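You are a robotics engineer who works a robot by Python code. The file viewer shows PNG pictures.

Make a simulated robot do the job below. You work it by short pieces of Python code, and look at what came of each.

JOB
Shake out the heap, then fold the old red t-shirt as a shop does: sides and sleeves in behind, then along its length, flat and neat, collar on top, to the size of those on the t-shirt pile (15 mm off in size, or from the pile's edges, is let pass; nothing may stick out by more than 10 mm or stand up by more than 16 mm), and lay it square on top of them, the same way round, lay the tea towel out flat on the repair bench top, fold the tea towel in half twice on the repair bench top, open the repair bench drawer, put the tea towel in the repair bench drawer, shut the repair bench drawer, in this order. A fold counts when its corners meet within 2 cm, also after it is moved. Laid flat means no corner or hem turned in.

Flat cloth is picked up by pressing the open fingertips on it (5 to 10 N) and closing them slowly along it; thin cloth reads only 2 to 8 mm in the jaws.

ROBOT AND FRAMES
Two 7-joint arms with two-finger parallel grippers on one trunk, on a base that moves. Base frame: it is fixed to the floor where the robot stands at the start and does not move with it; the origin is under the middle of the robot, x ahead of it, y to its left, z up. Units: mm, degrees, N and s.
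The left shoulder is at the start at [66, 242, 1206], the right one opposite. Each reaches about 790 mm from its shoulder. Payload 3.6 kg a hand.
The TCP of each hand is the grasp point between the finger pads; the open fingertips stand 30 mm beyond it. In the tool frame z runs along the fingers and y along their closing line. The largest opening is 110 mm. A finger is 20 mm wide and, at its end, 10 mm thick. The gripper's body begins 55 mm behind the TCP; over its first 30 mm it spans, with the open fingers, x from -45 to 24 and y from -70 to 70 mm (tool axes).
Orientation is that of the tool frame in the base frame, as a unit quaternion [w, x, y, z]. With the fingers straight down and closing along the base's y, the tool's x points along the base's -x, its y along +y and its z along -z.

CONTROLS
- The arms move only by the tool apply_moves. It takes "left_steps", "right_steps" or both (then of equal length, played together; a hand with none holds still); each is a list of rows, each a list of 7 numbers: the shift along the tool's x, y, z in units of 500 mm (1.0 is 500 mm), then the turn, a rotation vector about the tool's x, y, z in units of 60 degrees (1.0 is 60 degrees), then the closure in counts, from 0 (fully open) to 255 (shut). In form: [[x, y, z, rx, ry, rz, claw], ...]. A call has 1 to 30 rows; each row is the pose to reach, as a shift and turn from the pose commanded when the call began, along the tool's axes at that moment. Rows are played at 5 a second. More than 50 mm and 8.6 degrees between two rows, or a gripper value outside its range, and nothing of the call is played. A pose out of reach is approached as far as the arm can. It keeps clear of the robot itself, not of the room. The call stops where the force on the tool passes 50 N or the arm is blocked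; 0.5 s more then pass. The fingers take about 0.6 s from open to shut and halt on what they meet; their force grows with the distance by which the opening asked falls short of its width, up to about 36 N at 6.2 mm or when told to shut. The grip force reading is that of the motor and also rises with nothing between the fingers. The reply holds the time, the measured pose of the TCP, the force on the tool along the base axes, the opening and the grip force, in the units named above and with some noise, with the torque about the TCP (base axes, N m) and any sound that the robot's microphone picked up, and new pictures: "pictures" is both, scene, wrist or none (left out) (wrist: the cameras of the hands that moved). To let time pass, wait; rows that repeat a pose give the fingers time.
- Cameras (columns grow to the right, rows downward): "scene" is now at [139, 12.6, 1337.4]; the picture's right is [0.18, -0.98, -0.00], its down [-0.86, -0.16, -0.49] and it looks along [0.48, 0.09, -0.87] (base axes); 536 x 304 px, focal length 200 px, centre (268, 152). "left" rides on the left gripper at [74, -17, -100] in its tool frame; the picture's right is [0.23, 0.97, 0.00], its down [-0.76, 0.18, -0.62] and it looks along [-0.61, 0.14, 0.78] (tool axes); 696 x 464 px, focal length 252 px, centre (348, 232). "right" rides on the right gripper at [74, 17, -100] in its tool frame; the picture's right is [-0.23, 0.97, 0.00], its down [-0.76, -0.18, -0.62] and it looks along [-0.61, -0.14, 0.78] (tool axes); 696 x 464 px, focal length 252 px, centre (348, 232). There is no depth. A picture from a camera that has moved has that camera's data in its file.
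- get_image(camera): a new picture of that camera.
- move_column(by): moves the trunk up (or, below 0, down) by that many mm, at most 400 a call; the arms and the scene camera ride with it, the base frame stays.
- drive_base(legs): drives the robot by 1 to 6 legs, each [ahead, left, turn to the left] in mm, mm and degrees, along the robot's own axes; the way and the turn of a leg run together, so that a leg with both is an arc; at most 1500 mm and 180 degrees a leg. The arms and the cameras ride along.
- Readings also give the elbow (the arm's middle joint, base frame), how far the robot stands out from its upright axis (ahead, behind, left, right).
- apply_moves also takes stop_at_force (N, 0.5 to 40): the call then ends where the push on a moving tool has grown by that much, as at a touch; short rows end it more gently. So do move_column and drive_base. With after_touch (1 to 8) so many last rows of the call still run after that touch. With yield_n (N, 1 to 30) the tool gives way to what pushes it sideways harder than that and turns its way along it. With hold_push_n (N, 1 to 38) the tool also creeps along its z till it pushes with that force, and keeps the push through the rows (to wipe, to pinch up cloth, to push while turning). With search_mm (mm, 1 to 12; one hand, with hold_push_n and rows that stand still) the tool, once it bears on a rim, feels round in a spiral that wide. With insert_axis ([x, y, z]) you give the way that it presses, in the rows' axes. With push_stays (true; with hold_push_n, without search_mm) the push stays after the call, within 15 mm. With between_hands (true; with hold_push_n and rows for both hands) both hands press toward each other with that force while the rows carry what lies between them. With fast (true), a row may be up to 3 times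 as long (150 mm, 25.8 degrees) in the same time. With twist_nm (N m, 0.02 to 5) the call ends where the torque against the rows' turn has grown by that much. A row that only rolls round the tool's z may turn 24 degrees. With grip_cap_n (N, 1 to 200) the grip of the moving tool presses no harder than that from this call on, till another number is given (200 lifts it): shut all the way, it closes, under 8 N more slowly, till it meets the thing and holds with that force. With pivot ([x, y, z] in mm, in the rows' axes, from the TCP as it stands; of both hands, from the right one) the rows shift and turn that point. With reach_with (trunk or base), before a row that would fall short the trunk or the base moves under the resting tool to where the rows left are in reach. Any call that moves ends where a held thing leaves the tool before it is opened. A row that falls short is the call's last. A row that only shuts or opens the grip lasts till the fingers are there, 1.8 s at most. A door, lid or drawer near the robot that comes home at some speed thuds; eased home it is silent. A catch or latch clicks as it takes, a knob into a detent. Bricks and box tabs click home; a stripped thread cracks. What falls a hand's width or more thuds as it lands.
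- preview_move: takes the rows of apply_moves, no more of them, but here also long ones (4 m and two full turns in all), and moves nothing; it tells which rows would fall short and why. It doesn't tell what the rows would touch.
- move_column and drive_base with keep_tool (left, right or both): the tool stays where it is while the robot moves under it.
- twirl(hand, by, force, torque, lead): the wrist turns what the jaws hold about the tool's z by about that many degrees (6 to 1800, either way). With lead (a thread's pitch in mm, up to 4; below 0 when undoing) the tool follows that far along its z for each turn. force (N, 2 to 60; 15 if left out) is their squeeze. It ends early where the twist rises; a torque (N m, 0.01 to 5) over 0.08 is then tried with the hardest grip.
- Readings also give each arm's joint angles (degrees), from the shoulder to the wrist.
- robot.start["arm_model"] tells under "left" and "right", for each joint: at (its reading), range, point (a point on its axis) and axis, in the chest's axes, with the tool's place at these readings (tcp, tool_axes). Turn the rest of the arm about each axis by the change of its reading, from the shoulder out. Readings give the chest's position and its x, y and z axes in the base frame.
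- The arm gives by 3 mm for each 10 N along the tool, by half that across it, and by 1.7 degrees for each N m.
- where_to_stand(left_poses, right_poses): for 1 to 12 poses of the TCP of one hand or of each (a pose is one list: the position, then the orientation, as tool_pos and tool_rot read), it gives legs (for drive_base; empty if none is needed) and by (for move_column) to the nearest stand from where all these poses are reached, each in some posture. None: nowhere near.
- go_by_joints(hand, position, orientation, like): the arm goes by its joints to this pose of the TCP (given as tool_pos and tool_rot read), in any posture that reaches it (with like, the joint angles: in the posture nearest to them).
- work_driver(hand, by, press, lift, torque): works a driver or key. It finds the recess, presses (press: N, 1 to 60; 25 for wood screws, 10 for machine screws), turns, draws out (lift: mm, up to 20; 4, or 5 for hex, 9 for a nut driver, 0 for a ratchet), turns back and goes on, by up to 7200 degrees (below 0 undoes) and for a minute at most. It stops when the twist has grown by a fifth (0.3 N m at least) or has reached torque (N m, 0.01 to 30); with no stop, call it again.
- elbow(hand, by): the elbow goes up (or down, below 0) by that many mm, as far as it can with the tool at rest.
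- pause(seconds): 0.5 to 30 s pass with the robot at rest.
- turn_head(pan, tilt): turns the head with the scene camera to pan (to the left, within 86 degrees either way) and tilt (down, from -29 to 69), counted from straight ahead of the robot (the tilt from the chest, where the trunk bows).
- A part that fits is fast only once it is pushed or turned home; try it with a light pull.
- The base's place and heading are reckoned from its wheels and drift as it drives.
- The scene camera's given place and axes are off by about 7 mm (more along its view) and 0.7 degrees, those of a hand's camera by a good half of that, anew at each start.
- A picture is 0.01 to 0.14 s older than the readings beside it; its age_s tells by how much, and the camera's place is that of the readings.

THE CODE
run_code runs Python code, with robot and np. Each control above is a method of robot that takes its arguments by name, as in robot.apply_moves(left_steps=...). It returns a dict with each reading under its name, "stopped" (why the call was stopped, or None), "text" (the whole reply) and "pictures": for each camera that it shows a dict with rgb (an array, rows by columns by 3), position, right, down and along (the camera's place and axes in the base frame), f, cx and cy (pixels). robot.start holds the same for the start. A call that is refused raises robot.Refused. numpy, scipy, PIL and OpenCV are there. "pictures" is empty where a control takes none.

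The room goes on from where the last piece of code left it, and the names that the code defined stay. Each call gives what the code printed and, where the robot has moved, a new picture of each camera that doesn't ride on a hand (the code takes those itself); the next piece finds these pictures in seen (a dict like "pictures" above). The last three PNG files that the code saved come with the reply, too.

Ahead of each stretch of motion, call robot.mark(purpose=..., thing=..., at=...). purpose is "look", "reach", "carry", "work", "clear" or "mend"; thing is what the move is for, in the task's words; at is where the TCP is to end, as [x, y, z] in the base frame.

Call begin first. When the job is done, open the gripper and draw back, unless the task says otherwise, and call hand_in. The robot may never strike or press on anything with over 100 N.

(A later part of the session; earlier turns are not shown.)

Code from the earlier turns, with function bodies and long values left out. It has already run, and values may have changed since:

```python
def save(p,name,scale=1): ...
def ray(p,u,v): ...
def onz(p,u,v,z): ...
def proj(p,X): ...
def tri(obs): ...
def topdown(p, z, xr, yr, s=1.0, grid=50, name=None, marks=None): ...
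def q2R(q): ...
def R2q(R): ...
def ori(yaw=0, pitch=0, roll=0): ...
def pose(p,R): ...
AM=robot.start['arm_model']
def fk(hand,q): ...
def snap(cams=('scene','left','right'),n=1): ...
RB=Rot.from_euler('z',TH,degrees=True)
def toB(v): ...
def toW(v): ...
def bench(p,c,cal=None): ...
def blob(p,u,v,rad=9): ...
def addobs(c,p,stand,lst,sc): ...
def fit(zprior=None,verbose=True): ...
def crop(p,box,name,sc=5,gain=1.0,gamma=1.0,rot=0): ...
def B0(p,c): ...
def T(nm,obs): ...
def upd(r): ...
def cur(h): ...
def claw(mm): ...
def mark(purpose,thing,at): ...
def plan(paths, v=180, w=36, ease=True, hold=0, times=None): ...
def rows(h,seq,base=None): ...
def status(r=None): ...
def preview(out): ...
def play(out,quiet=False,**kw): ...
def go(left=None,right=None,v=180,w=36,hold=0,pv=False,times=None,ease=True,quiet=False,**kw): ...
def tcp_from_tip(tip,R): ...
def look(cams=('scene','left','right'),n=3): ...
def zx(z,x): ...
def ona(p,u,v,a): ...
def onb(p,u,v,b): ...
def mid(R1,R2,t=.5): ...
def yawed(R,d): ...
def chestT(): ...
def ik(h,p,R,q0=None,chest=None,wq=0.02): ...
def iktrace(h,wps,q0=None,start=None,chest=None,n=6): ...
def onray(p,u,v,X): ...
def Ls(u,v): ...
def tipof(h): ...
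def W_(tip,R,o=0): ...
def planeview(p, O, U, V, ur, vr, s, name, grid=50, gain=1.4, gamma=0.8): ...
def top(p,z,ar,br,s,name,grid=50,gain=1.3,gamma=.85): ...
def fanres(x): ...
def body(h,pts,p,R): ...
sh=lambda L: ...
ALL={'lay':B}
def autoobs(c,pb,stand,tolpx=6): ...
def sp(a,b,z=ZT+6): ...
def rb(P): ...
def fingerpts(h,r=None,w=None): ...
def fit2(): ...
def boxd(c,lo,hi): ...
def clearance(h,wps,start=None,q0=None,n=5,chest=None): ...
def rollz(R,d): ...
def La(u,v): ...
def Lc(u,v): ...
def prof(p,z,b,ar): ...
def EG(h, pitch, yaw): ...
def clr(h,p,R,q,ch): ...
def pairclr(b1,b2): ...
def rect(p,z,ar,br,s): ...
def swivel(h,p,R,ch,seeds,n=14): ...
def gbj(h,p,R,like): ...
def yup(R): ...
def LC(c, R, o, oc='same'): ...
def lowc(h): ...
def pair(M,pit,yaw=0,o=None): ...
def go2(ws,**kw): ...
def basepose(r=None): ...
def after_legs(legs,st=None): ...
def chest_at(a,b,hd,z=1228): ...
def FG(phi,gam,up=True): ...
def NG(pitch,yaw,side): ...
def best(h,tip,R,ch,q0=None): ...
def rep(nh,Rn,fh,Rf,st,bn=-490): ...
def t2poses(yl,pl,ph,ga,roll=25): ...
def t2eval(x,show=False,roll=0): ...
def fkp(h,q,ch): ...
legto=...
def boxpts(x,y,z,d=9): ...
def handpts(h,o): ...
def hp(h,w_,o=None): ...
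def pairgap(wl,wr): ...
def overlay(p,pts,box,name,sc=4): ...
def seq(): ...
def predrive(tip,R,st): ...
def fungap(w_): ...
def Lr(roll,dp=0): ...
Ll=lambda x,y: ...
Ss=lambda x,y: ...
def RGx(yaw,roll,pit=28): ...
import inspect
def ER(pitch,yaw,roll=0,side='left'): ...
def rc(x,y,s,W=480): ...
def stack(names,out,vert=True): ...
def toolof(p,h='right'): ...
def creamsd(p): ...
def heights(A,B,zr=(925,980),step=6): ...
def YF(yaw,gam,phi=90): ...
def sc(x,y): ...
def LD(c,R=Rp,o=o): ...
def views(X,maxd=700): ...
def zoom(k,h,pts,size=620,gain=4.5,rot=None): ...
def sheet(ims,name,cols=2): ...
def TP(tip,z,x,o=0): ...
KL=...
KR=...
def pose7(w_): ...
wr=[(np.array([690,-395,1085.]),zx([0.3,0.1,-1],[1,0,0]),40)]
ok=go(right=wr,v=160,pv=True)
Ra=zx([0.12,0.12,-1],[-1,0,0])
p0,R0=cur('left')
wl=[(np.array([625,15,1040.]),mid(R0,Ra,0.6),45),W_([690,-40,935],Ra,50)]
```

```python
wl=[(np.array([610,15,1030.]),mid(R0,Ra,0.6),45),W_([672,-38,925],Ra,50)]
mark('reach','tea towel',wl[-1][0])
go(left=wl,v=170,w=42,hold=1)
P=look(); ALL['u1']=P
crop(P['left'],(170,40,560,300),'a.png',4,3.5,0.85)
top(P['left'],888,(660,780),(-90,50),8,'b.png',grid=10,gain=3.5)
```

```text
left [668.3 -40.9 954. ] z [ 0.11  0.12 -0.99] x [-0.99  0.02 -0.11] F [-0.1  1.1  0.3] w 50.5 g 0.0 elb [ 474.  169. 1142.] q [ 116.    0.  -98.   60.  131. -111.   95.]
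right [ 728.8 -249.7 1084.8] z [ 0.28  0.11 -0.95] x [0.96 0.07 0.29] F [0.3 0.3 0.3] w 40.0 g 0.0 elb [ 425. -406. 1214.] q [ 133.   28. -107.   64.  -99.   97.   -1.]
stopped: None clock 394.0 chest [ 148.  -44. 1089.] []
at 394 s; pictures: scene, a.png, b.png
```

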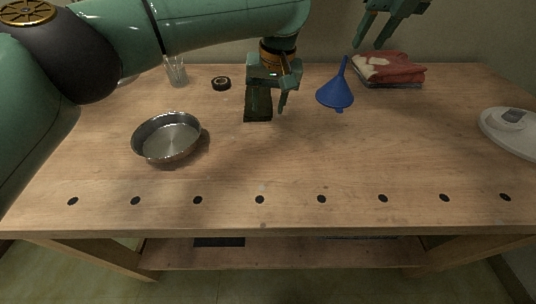

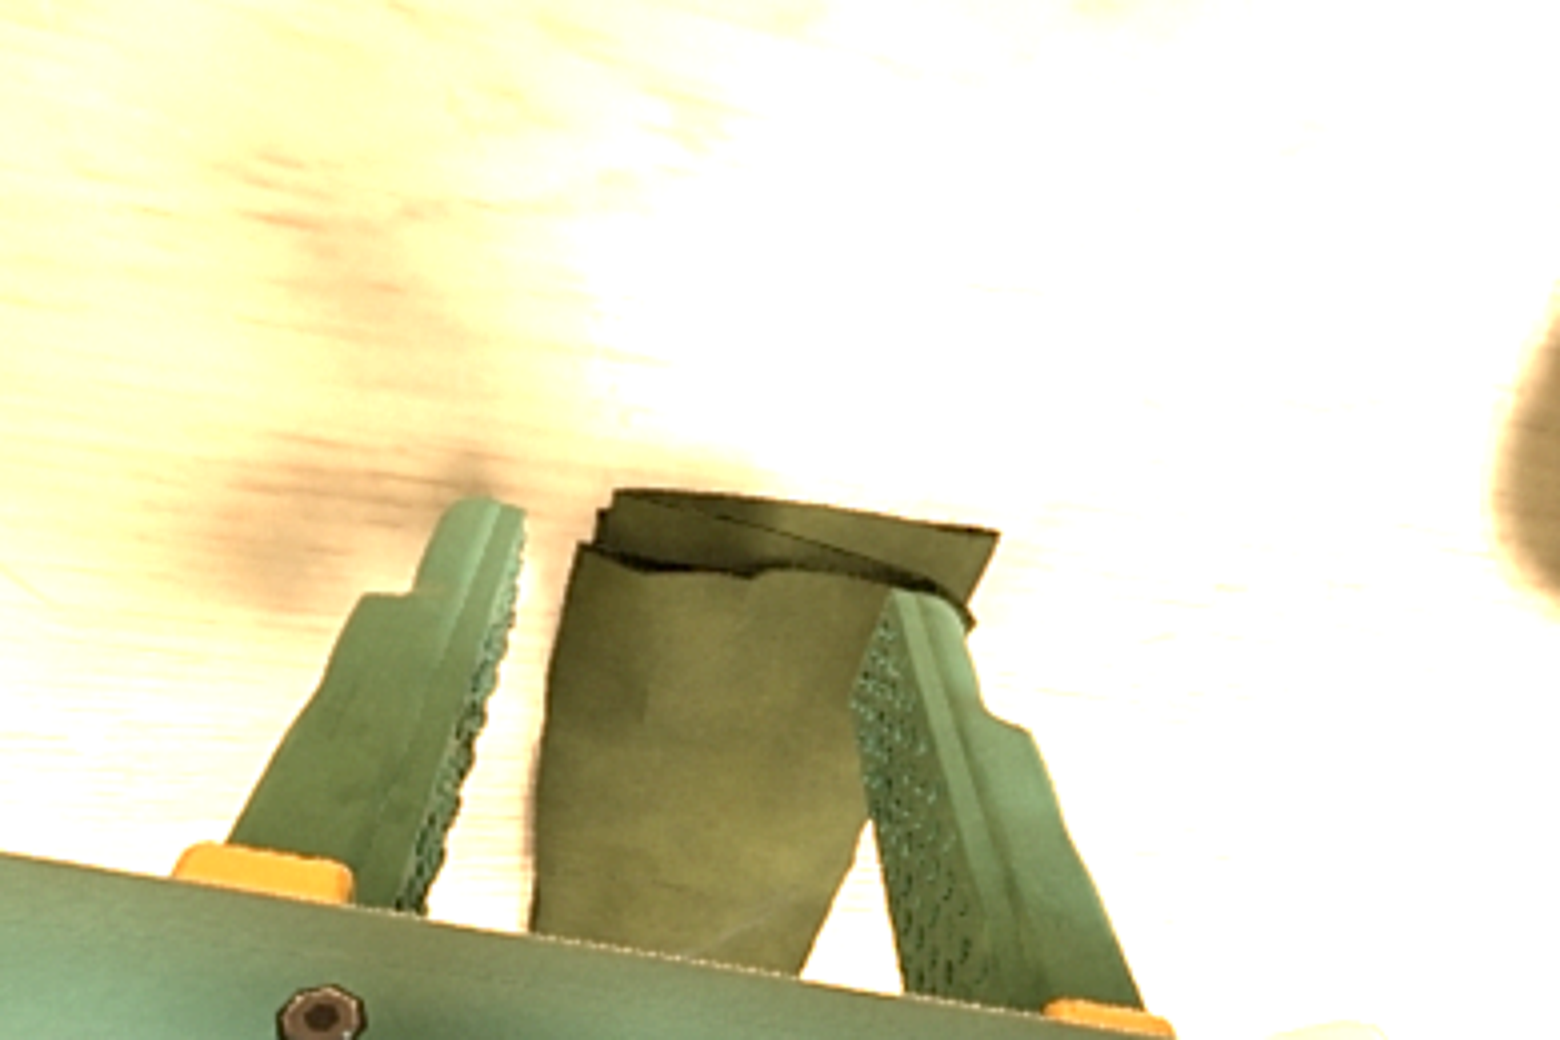

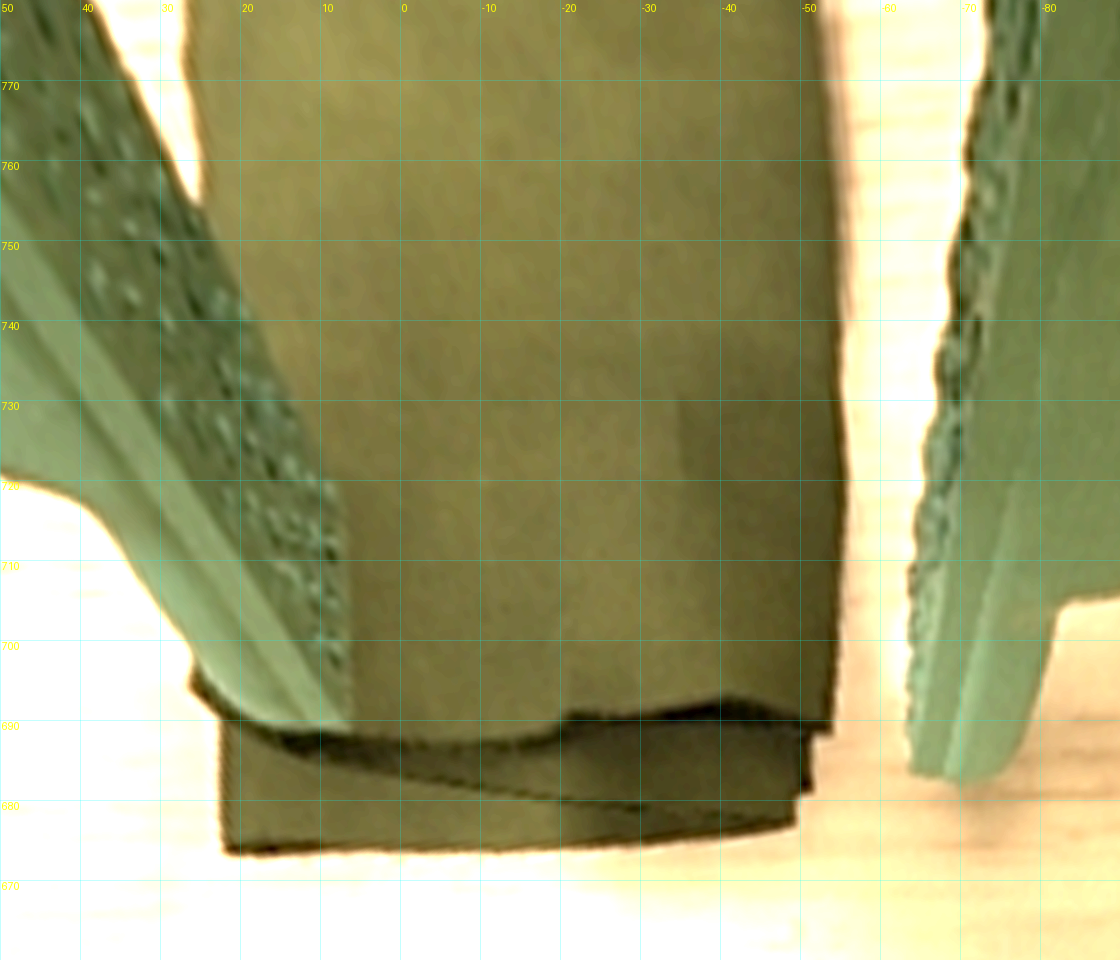

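```python
A=ALL['u0']['left'];B=ALL['u1']['left']
q=proj(A,[686,-52,888]); print(q)
box=(int(q[0])-25,int(q[1])-45,int(q[0])+45,int(q[1])+15); print(box)
crop(A,box,'a.png',14,3.5,0.85)
crop(B,(300,150,370,200),'b.png',16,5,0.8)
```

```text
[356.25562342 161.94893961]
(331, 116, 401, 176)
at 394 s; pictures: a.png, b.png
```

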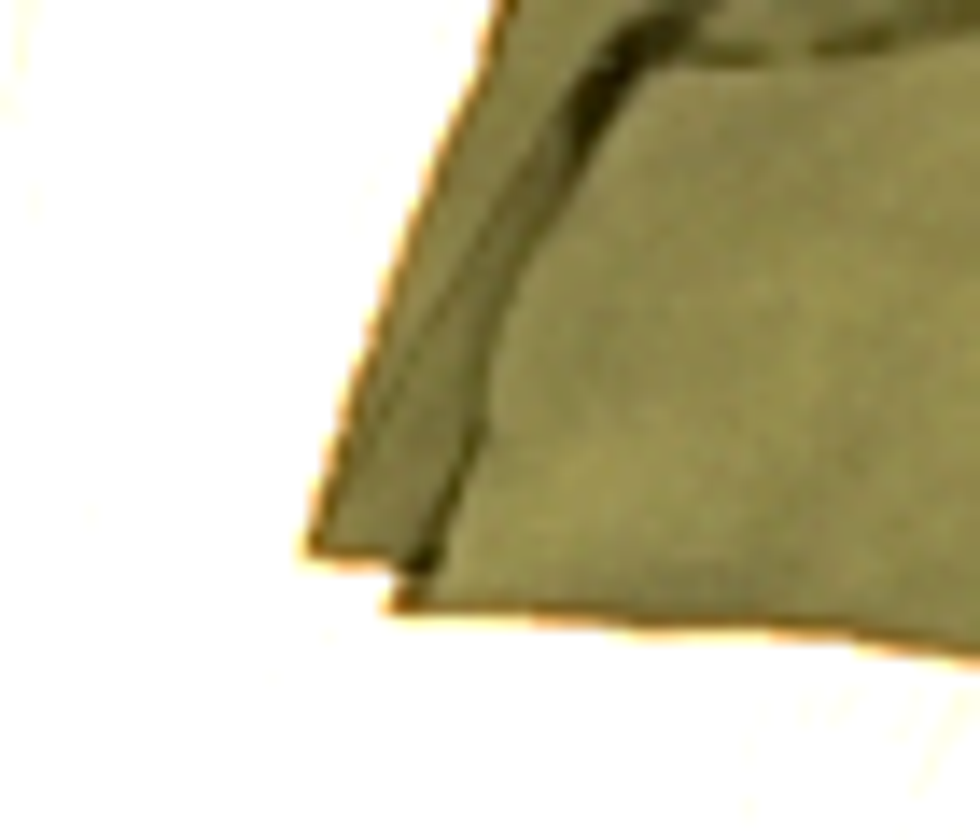

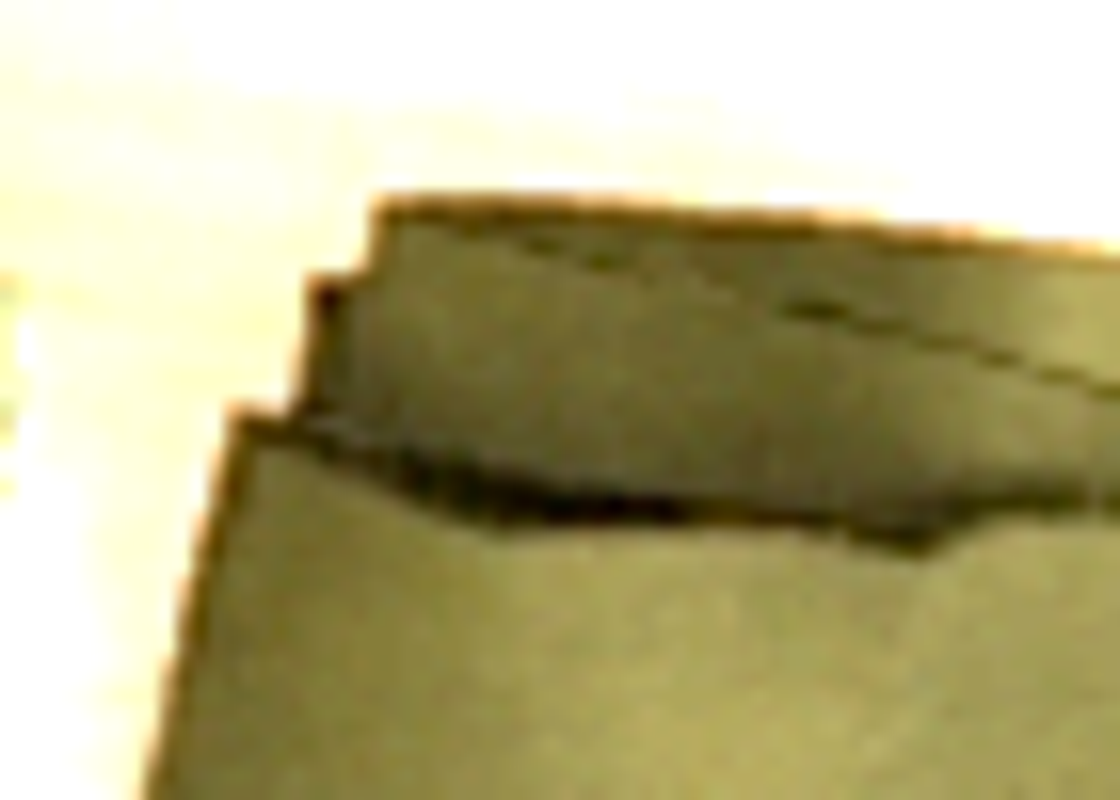

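```python
fa=lambda x,y:(331+x/14-.5,116+y/14-.5); fb=lambda x,y:(300+x/16-.5,150+y/16-.5)
for nm,pa,pb in [('top corner',(385,615),(228,405)),('fold apex',(303,558),(375,197)),('arch',(455,560),(500,540)),('kink',(487,430),(920,555))]:
    print(nm,tri([(A,*fa(*pa)),(B,*fb(*pb))]))
# bench level from a paint spot
for z in (880,883,886): print(z,onz(A,*proj(B,[0,0,0])[:2],z).round() if False else '')
top(A,883,(640,780),(-120,60),6,'a.png',grid=10,gain=1.3); top(B,883,(640,780),(-120,60),6,'b.png',grid=10,gain=1.3)
```

```text
top corner (array([692.61682039, -54.02006901, 880.23315991]), [0.2, 0.2])
fold apex (array([681.82158984, -48.79398902, 878.10587845]), [0.3, 0.3])
arch (array([693.80433556, -41.23868479, 886.18915541]), [0.3, 0.3])
kink (array([688.93648789, -22.58314471, 889.35478919]), [0.6, 0.6])
880 
883 
886
at 394 s; pictures: a.png, b.png
```

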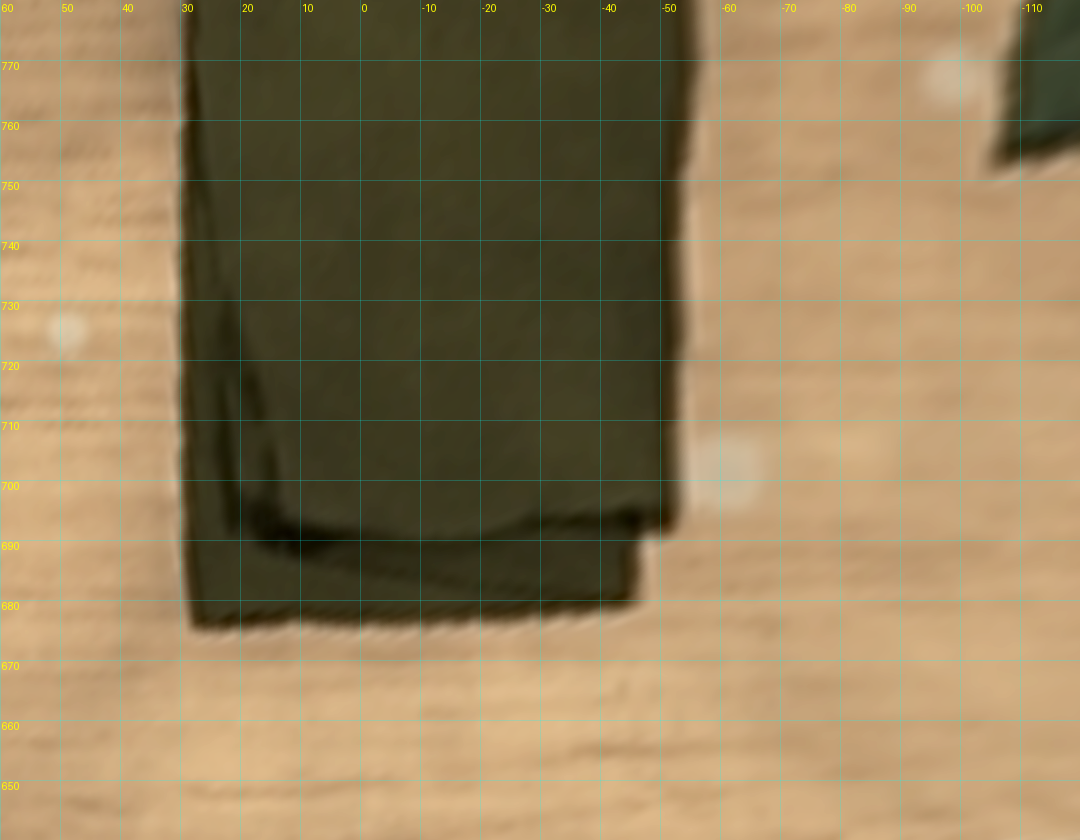

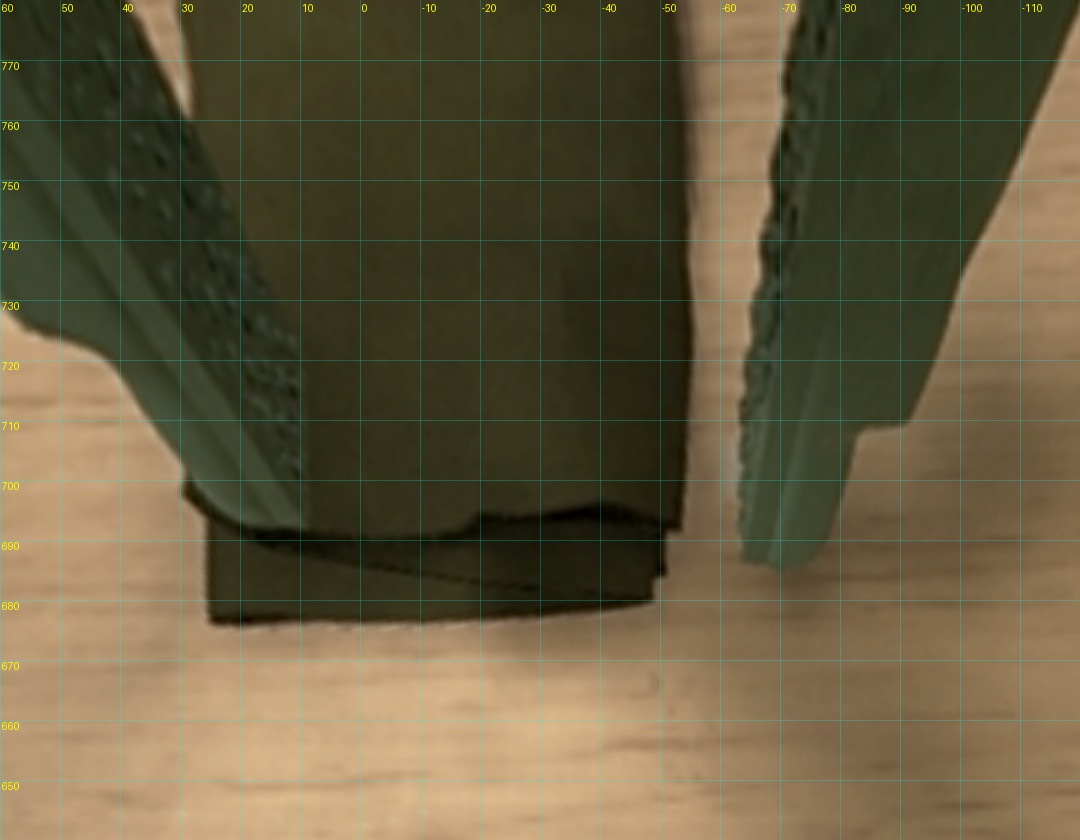

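```python
Rt=zx([0.05,np.sin(np.radians(8)),-1],[-1,0,0]); o=36
t0=np.array([705,-45,884.])
wl=[W_(t0+[-8,0,22],Rt,o+4),W_(t0+[0,0,9],Rt,o)]
clearance('left',wl+[W_(t0+[0,-40,0],Rt,o)],n=2); print(pairgap(W_(t0+[0,-40,0],Rt,o),(*cur('right'),40)))
ok=go(left=wl+[W_(t0,Rt,o),W_(t0+[0,-40,0],Rt,o)],v=60,pv=True)
if 'every row is in reach' in ok['text']:
    mark('reach','tea towel',tcp_from_tip(t0,Rt))
    go(left=wl,v=70,quiet=True)
    go(left=[W_(t0+[0,0,-6],Rt,o)],v=15,stop_at_force=2.5,hold=1)
    print(tipof('left'))
    P=look(('left',)); ALL['u2']=P
    top(P['left'],886,(660,780),(-110,50),7,'b.png',grid=10,gain=3.5)
```

```text
left [696. -49. 936.] q [ 111.  -10.  -97.   37.  132. -115.   85.] err 0.0 elb [ 468.  115. 1117.] fan/funnel/bench/other [465. 113.  93. 127.]
left [704. -49. 923.] q [ 109.  -12.  -98.   31.  130. -114.   80.] err 0.0 elb [ 465.  101. 1107.] fan/funnel/bench/other [463. 104.  80. 119.]
left [704. -89. 914.] q [ 106.  -23.  -91.   16.  121. -113.   75.] err 7.1 elb [ 443.   48. 1094.] fan/funnel/bench/other [422.  69.  71. 133.]
30.9
rows 9
PREVIEW left hand would fall short: row 8, 9 (row 8: joint 2 at its end (1 is at the shoulder); short by 6.0 mm and 0.0 degrees; the last pose is in reach with the trunk moved by -50.0 mm; with reach_with the robot looks for a place from which the rows are in reach)
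at 394 s; pictures: scene
```

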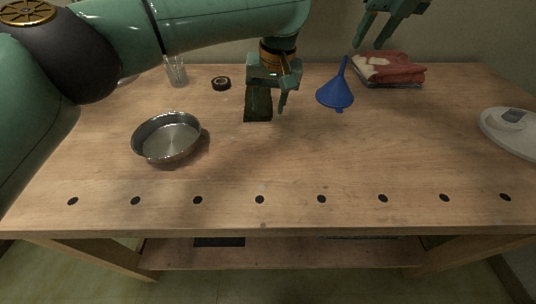

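```python
Rt=zx([0.11,np.sin(np.radians(8)),-1],[-1,0,0]); o=36
t0=np.array([704,-45,884.])
wl=[W_(t0+[-8,0,22],Rt,o+4),W_(t0+[0,0,10],Rt,o)]
clearance('left',wl+[W_(t0+[-6,-32,0],Rt,o)],n=2); print(pairgap(W_(t0+[-6,-32,0],Rt,o),(*cur('right'),40)))
ok=go(left=wl+[W_(t0,Rt,o),W_(t0+[-6,-32,0],Rt,o)],v=60,pv=True)
if 'every row is in reach' in ok['text']:
    mark('reach','tea towel',tcp_from_tip(t0,Rt))
    go(left=wl,v=70,quiet=True)
    go(left=[W_(t0+[0,0,-6],Rt,o)],v=15,stop_at_force=2.5,hold=1)
    print(tipof('left'))
    P=look(('left',)); ALL['u2']=P
    top(P['left'],886,(660,780),(-110,50),7,'b.png',grid=10,gain=3.5)
```

```text
left [693. -49. 936.] q [ 112.   -6.  -98.   46.  128. -111.   88.] err 0.0 elb [ 472.  134. 1122.] fan/funnel/bench/other [464. 116.  91. 125.]
left [701. -49. 924.] q [ 111.   -8.  -98.   42.  127. -110.   85.] err 0.0 elb [ 471.  125. 1113.] fan/funnel/bench/other [463. 107.  79. 119.]
left [695. -81. 914.] q [ 109.  -15.  -98.   33.  126. -110.   83.] err 0.0 elb [ 460.   88. 1103.] fan/funnel/bench/other [429.  81.  69. 131.]
36.7
rows 8
PREVIEW every row is in reach
left [700.6 -49.4 914.8] z [ 0.11  0.13 -0.98] x [-0.99  0.01 -0.11] F [-0.3  0.8  0.9] w 35.6 g 0.0 elb [ 473.  128. 1108.] q [ 110.   -7.  -98.   43.  125. -109.   85.]
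right [ 728.9 -249.9 1084.6] z [ 0.28  0.12 -0.95] x [0.96 0.06 0.29] F [ 0.2  0.2 -0.1] w 40.0 g 0.0 elb [ 425. -406. 1214.] q [ 133.   28. -107.   63.  -99.   97.   -1.]
stopped: stopped in row 5 (left hand): the force on the tool changed by as much as was asked; the commanded pose now lies on the row's line, as far along as the tool got clock 396.8 chest [ 148.  -44. 1089.] []
[703.93808367 -45.33812352 885.2648162 ]
at 397 s; pictures: scene, b.png
```

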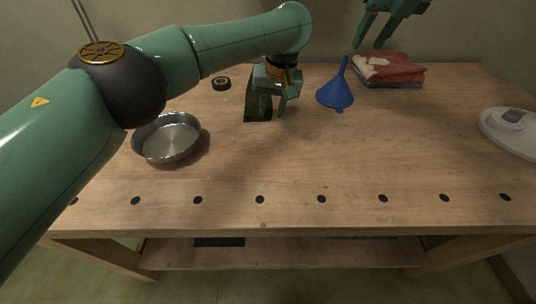

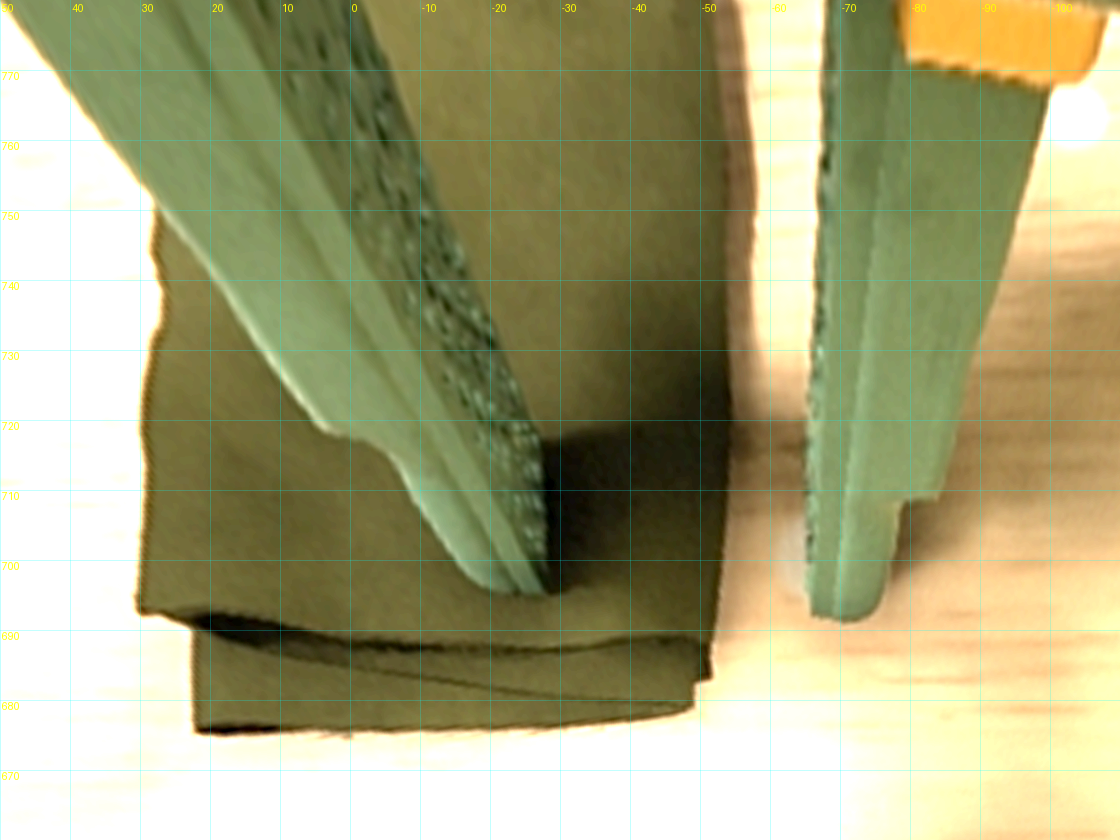

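```python
t1=tipof('left')+[-4,-32,0.8]
mark('work','tea towel',tcp_from_tip(t1,Rt))
go(left=[W_(t1,Rt,o)],v=35,hold=1)
P=look(('left',)); ALL['u3']=P
top(P['left'],885,(660,780),(-120,50),7,'b.png',grid=10,gain=3.5)
```

```text
left [697.1 -81.9 914.8] z [ 0.1   0.13 -0.99] x [-0.99  0.02 -0.1 ] F [-0.4  1.1  0.6] w 35.6 g 0.1 elb [ 459.   84. 1102.] q [ 108.  -16.  -97.   31.  125. -111.   82.]
right [ 729.  -250.  1084.5] z [ 0.28  0.12 -0.95] x [0.96 0.06 0.29] F [0.5 0.  0.1] w 40.0 g 0.0 elb [ 425. -406. 1214.] q [ 133.   28. -107.   63.  -99.   97.   -1.]
stopped: None clock 398.1 chest [ 148.  -44. 1089.] []
at 398 s; pictures: scene, b.png
```

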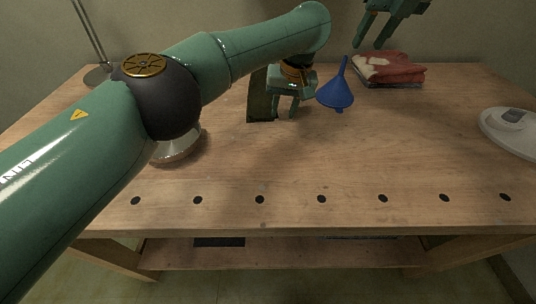

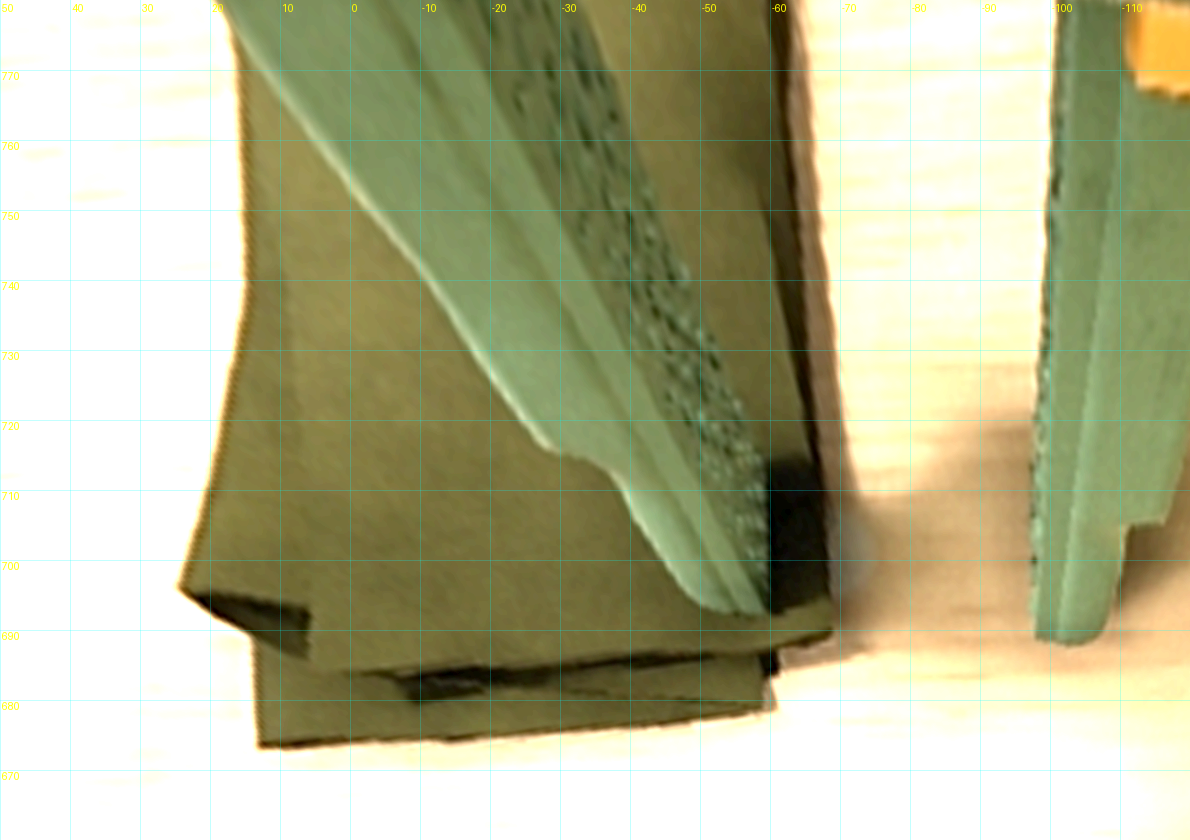

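```python
Rt=zx([0.08,np.sin(np.radians(11)),-1],[-1,0,0]); o=56
yy=Rt.apply([0,1,0]); print(yy)
sg=1 if yy[1]>0 else -1
def OP(c,R,o):  # waypoint from the right-hand (outer) pad's tip corner
    y=R.apply([0,1,0]); y=y if y[1]>0 else -y
    return W_(np.array(c,float)+o/2*y,R,o)
tp=tipof('left')
wl=[W_(tp+[0,2,14],cur('left')[1],40),OP([701,-60,900],Rt,o),OP([701,-60,893],Rt,o)]
ok=go(left=wl+[OP([701,-60,884],Rt,o),OP([655,-110,884],Rt,o)],v=60,pv=True)
if 'every row is in reach' in ok['text']:
    mark('work','tea towel',OP([701,-60,884],Rt,o)[0])
    go(left=wl,v=70,quiet=True)
    go(left=[OP([701,-60,877],Rt,o)],v=15,stop_at_force=3,hold=1)
    print(tipof('left'))
    P=look(('left',)); ALL['u4']=P
    top(P['left'],884,(660,780),(-120,50),7,'b.png',grid=10,gain=3.5)
```

```text
[0.         0.98227843 0.18742756]
rows 13
PREVIEW every row is in reach
left [699.  -38.1 918.6] z [ 0.08  0.19 -0.98] x [-1.    0.01 -0.08] F [-0.3  0.4  0.7] w 56.6 g 0.0 elb [ 471.  125. 1107.] q [ 109.   -8.  -97.   41.  126. -115.   86.]
right [ 728.7 -249.9 1084.7] z [ 0.28  0.12 -0.95] x [0.96 0.06 0.29] F [0.1 0.4 0. ] w 40.0 g 0.1 elb [ 425. -406. 1214.] q [ 133.   28. -107.   63.  -99.   97.   -1.]
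stopped: stopped in row 6 (left hand): the force on the tool changed by as much as was asked; the commanded pose now lies on the row's line, as far along as the tool got clock 401.4 chest [ 148.  -44. 1089.] []
[701.416934   -32.48396943 889.22199843]
at 401 s; pictures: scene, b.png
```

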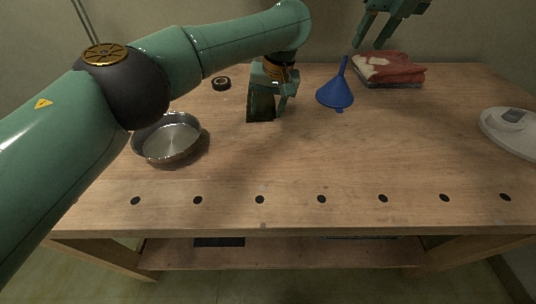

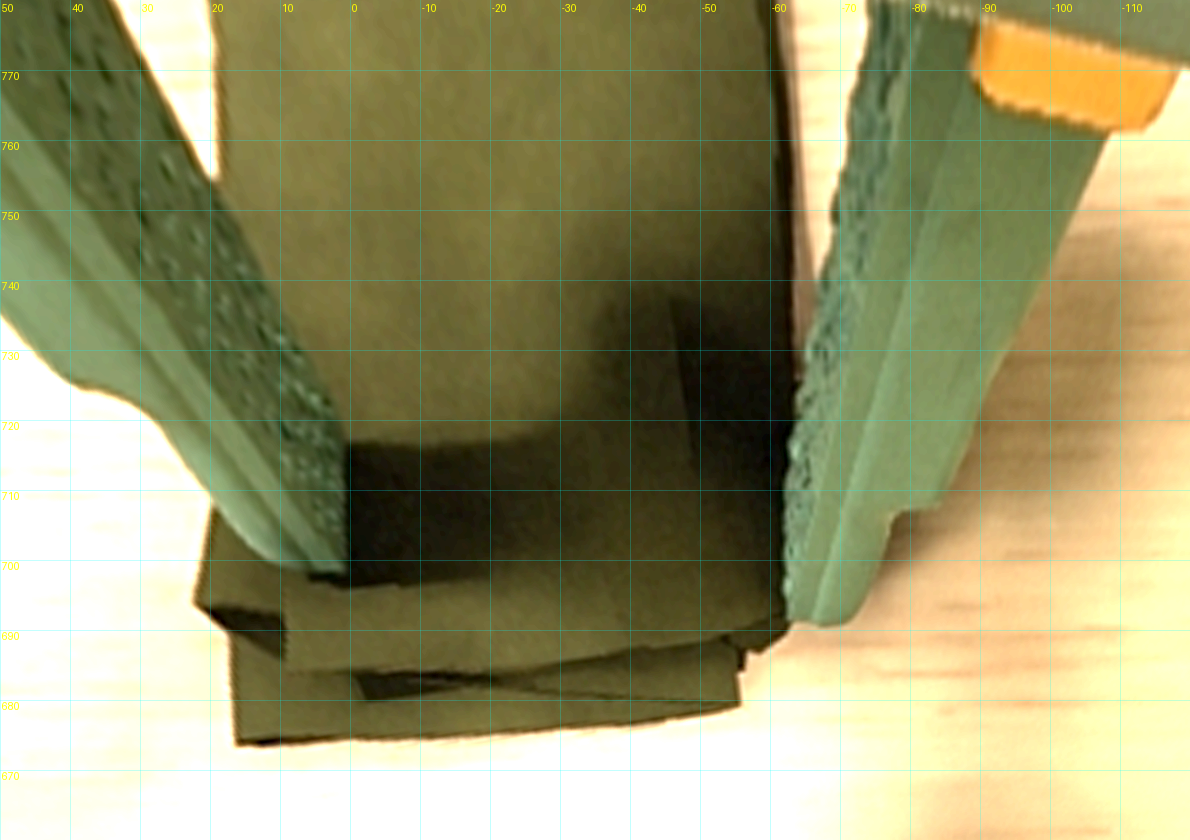

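```python
wl=[OP([701,-62,893],Rt,o),OP([700,-54.5,893],Rt,o)]
mark('mend','tea towel',OP([700,-54.5,884],Rt,o)[0])
go(left=wl,v=40,quiet=True)
go(left=[OP([700,-54.5,877],Rt,o)],v=15,stop_at_force=3,hold=1,quiet=True)
print(tipof('left'))
P=look(('left',)); ALL['u5']=P
top(P['left'],884,(660,780),(-120,50),7,'b.png',grid=10,gain=3.5)
```

```text
[699.71535614 -27.29848055 890.29231776]
at 404 s; pictures: scene, b.png
```

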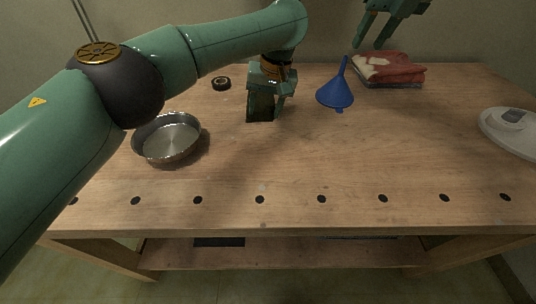

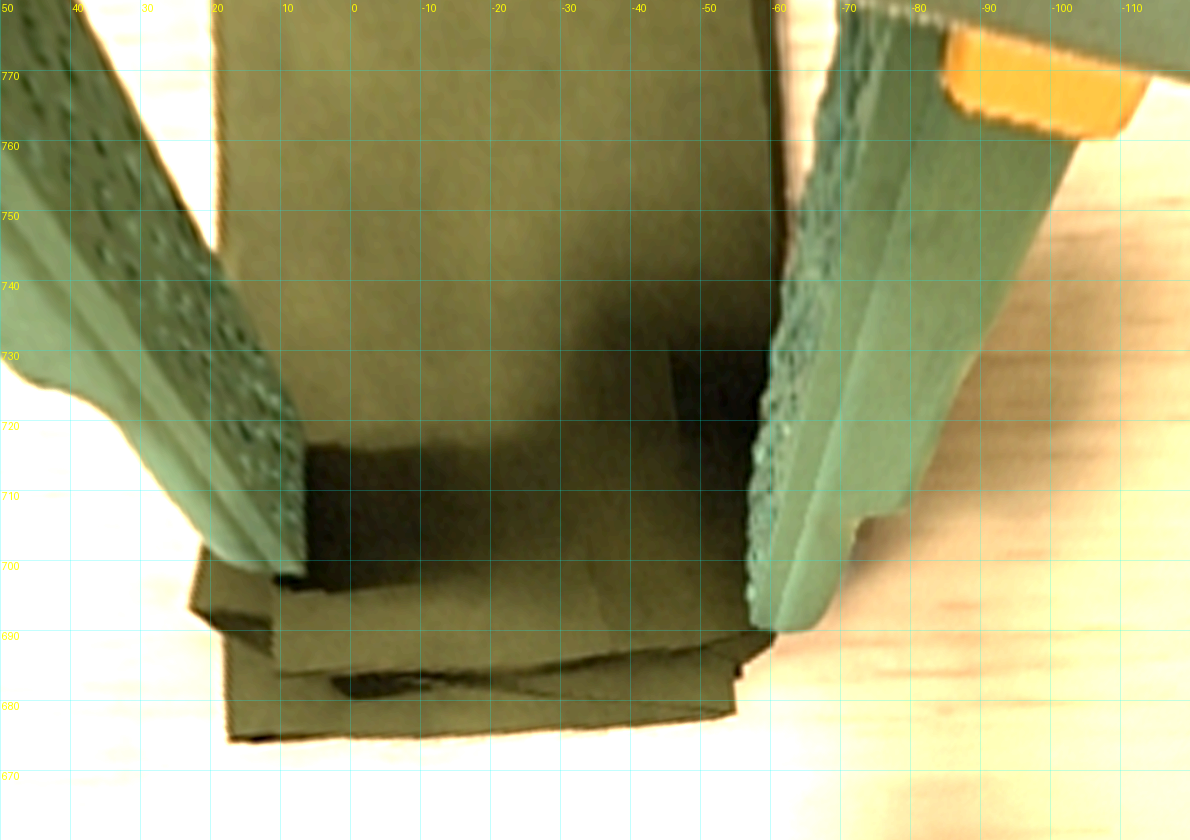

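```python
p0,R0=cur('left')
mark('work','tea towel',p0+[-25,-40,0])
go(left=[(p0+[0,0,0],R0,o),(p0+[-25,-40,0],R0,o)],times=[0.4,1.2],hold=1,hold_push_n=4)
print(tipof('left'))
P=look(); ALL['u6']=P
top(P['left'],884,(630,780),(-140,50),6,'b.png',grid=10,gain=3.5)
```

```text
left [676.1 -68.3 917.3] z [ 0.08  0.19 -0.98] x [-1.    0.01 -0.08] F [5.4 7.7 9.2] w 55.4 g 0.0 elb [ 469.  113. 1108.] q [ 109.  -10.  -96.   44.  127. -116.   93.]
right [ 728.8 -249.1 1084.7] z [ 0.28  0.11 -0.95] x [0.96 0.07 0.29] F [0.3 0.5 0.4] w 40.0 g 0.0 elb [ 425. -406. 1214.] q [ 133.   28. -107.   63.  -99.   97.   -1.]
stopped: None clock 406.1 chest [ 148.  -43. 1089.] []
[678.58680541 -62.6958532  887.9416718 ]
at 406 s; pictures: scene, b.png
```

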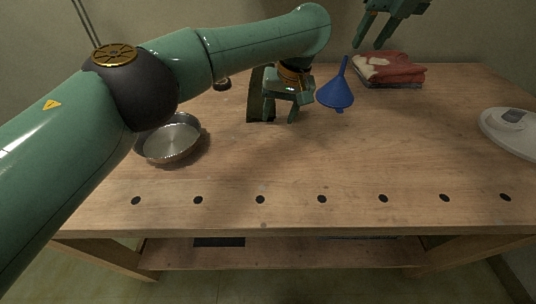

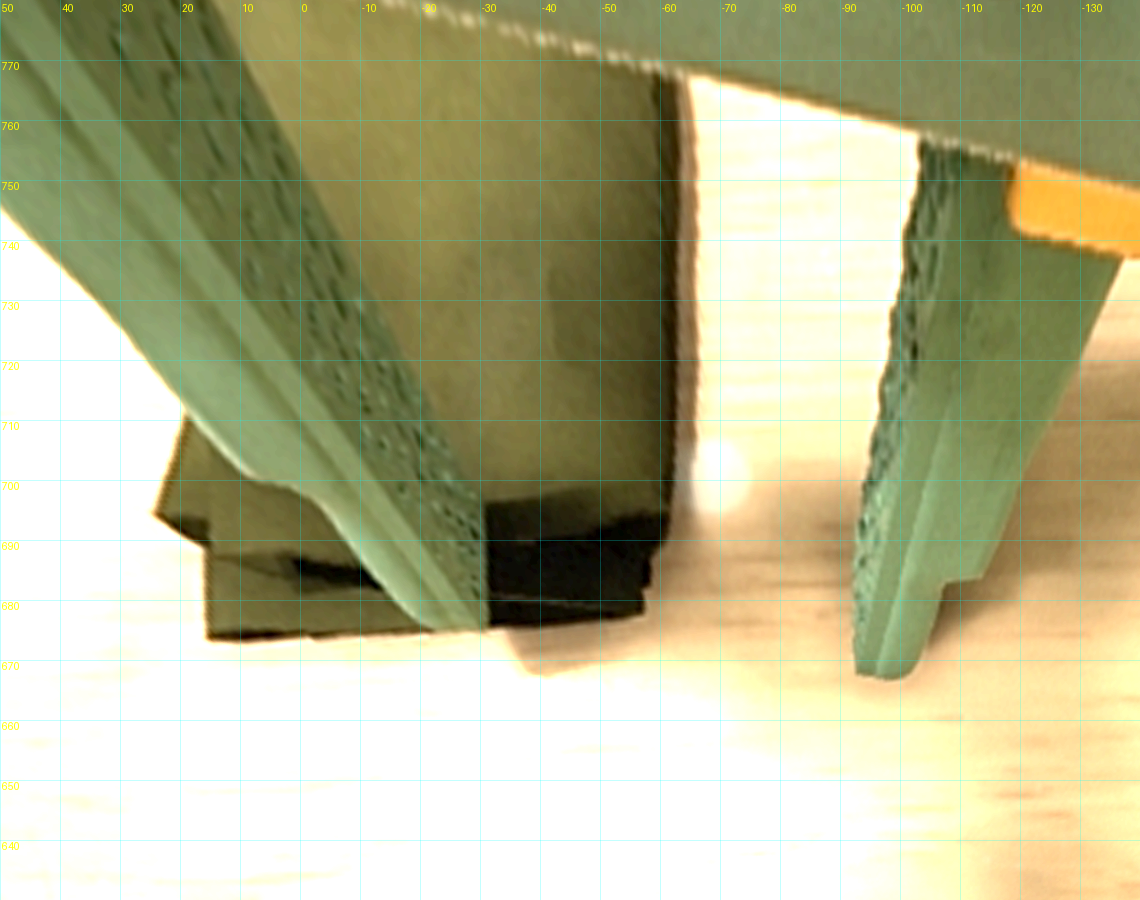

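```python
Rt=zx([0.07,0,-1],[-1,0,0]); o=34
tp=tipof('left'); t0=np.array([704,-34,886.5])
wl=[W_(tp+[4,2,16],cur('left')[1],50),W_(t0+[0,-3,20],Rt,o),W_(t0+[0,0,10],Rt,o)]
mark('mend','tea towel',tcp_from_tip(t0,Rt))
go(left=wl,v=70,quiet=True)
go(left=[W_(t0,Rt,o)],v=20,stop_at_force=2,hold=2)
print(tipof('left'))
P=look(('left',)); ALL['u7']=P
top(P['left'],886,(660,780),(-120,50),7,'b.png',grid=10,gain=3.5)
```

```text
left [701.6 -33.7 916.9] z [ 0.07  0.01 -1.  ] x [-1.   -0.   -0.07] F [-0.3  0.4  1.3] w 34.3 g 0.1 elb [ 479.  166. 1099.] q [ 107.   -0.  -91.   49.  124. -108.   84.]
right [ 728.9 -250.  1084.7] z [ 0.28  0.12 -0.95] x [0.96 0.06 0.29] F [0.3 0.5 0. ] w 40.0 g 0.1 elb [ 425. -406. 1214.] q [ 133.   28. -107.   63.  -99.   97.   -1.]
stopped: None clock 408.4 chest [ 148.  -44. 1089.] []
[703.66242374 -33.49902861 886.97089219]
at 408 s; pictures: scene, b.png
```

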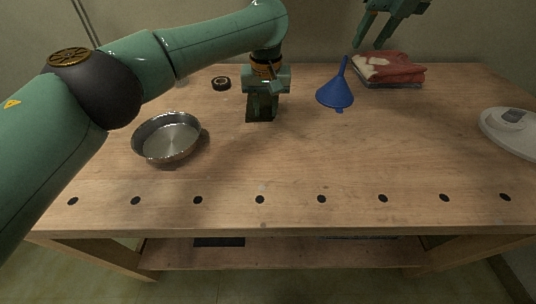

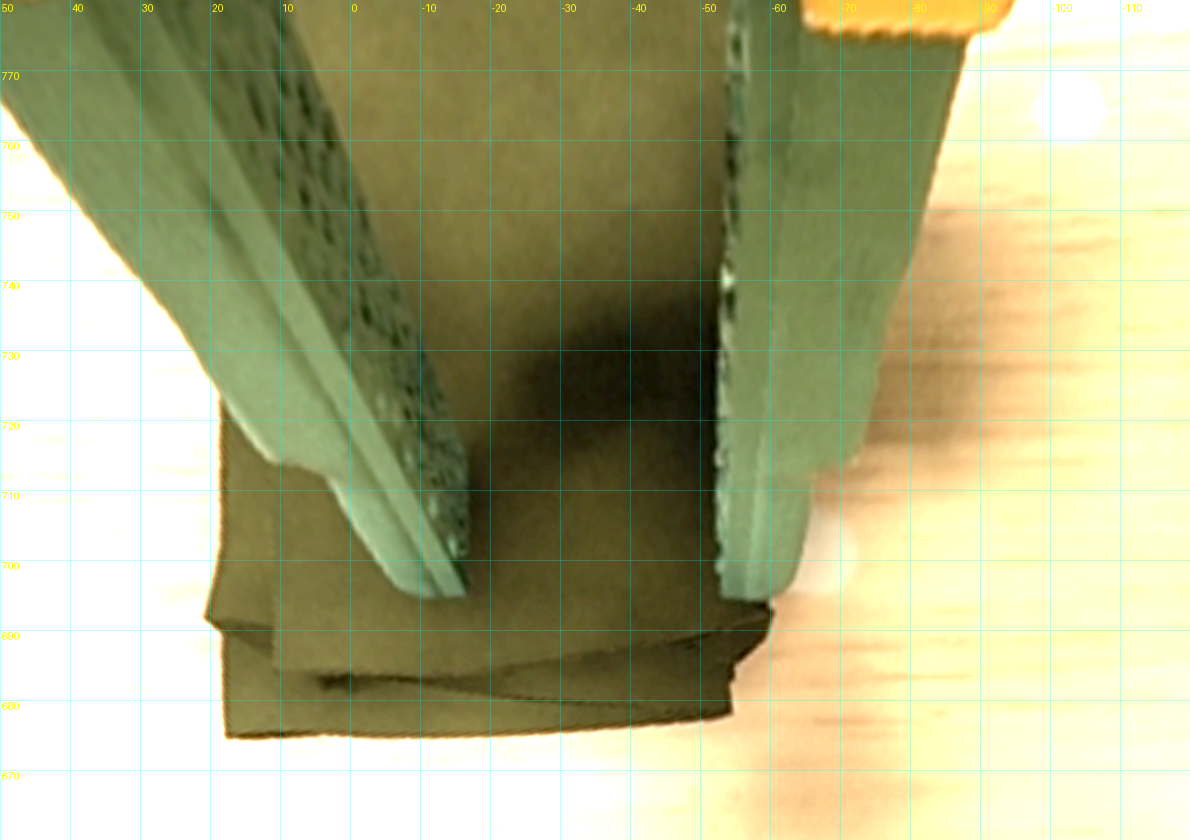

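```python
t0=tipof('left')
mark('work','tea towel',tcp_from_tip(t0+[0,14,0],Rt))
go(left=[W_(t0+[0,9,0],Rt,16)],times=[0.8],hold=1)
P=look(('left',)); ALL['u8']=P
top(P['left'],886,(660,780),(-120,50),7,'b.png',grid=10,gain=3.5)
crop(P['left'],(280,130,440,260),'a.png',8,4,0.8)
```

```text
left [701.7 -24.6 916.7] z [ 0.07 -0.   -1.  ] x [-1.   -0.   -0.07] F [-0.1  0.   2. ] w 14.6 g 0.1 elb [ 480.  177. 1099.] q [ 107.    2.  -91.   51.  124. -108.   84.]
right [ 728.8 -249.9 1084.8] z [ 0.28  0.12 -0.95] x [0.96 0.06 0.29] F [0.3 0.5 0. ] w 40.0 g 0.0 elb [ 425. -406. 1214.] q [ 133.   28. -107.   63.  -99.   97.   -1.]
stopped: None clock 409.6 chest [ 148.  -44. 1089.] []
at 410 s; pictures: scene, b.png, a.png
```

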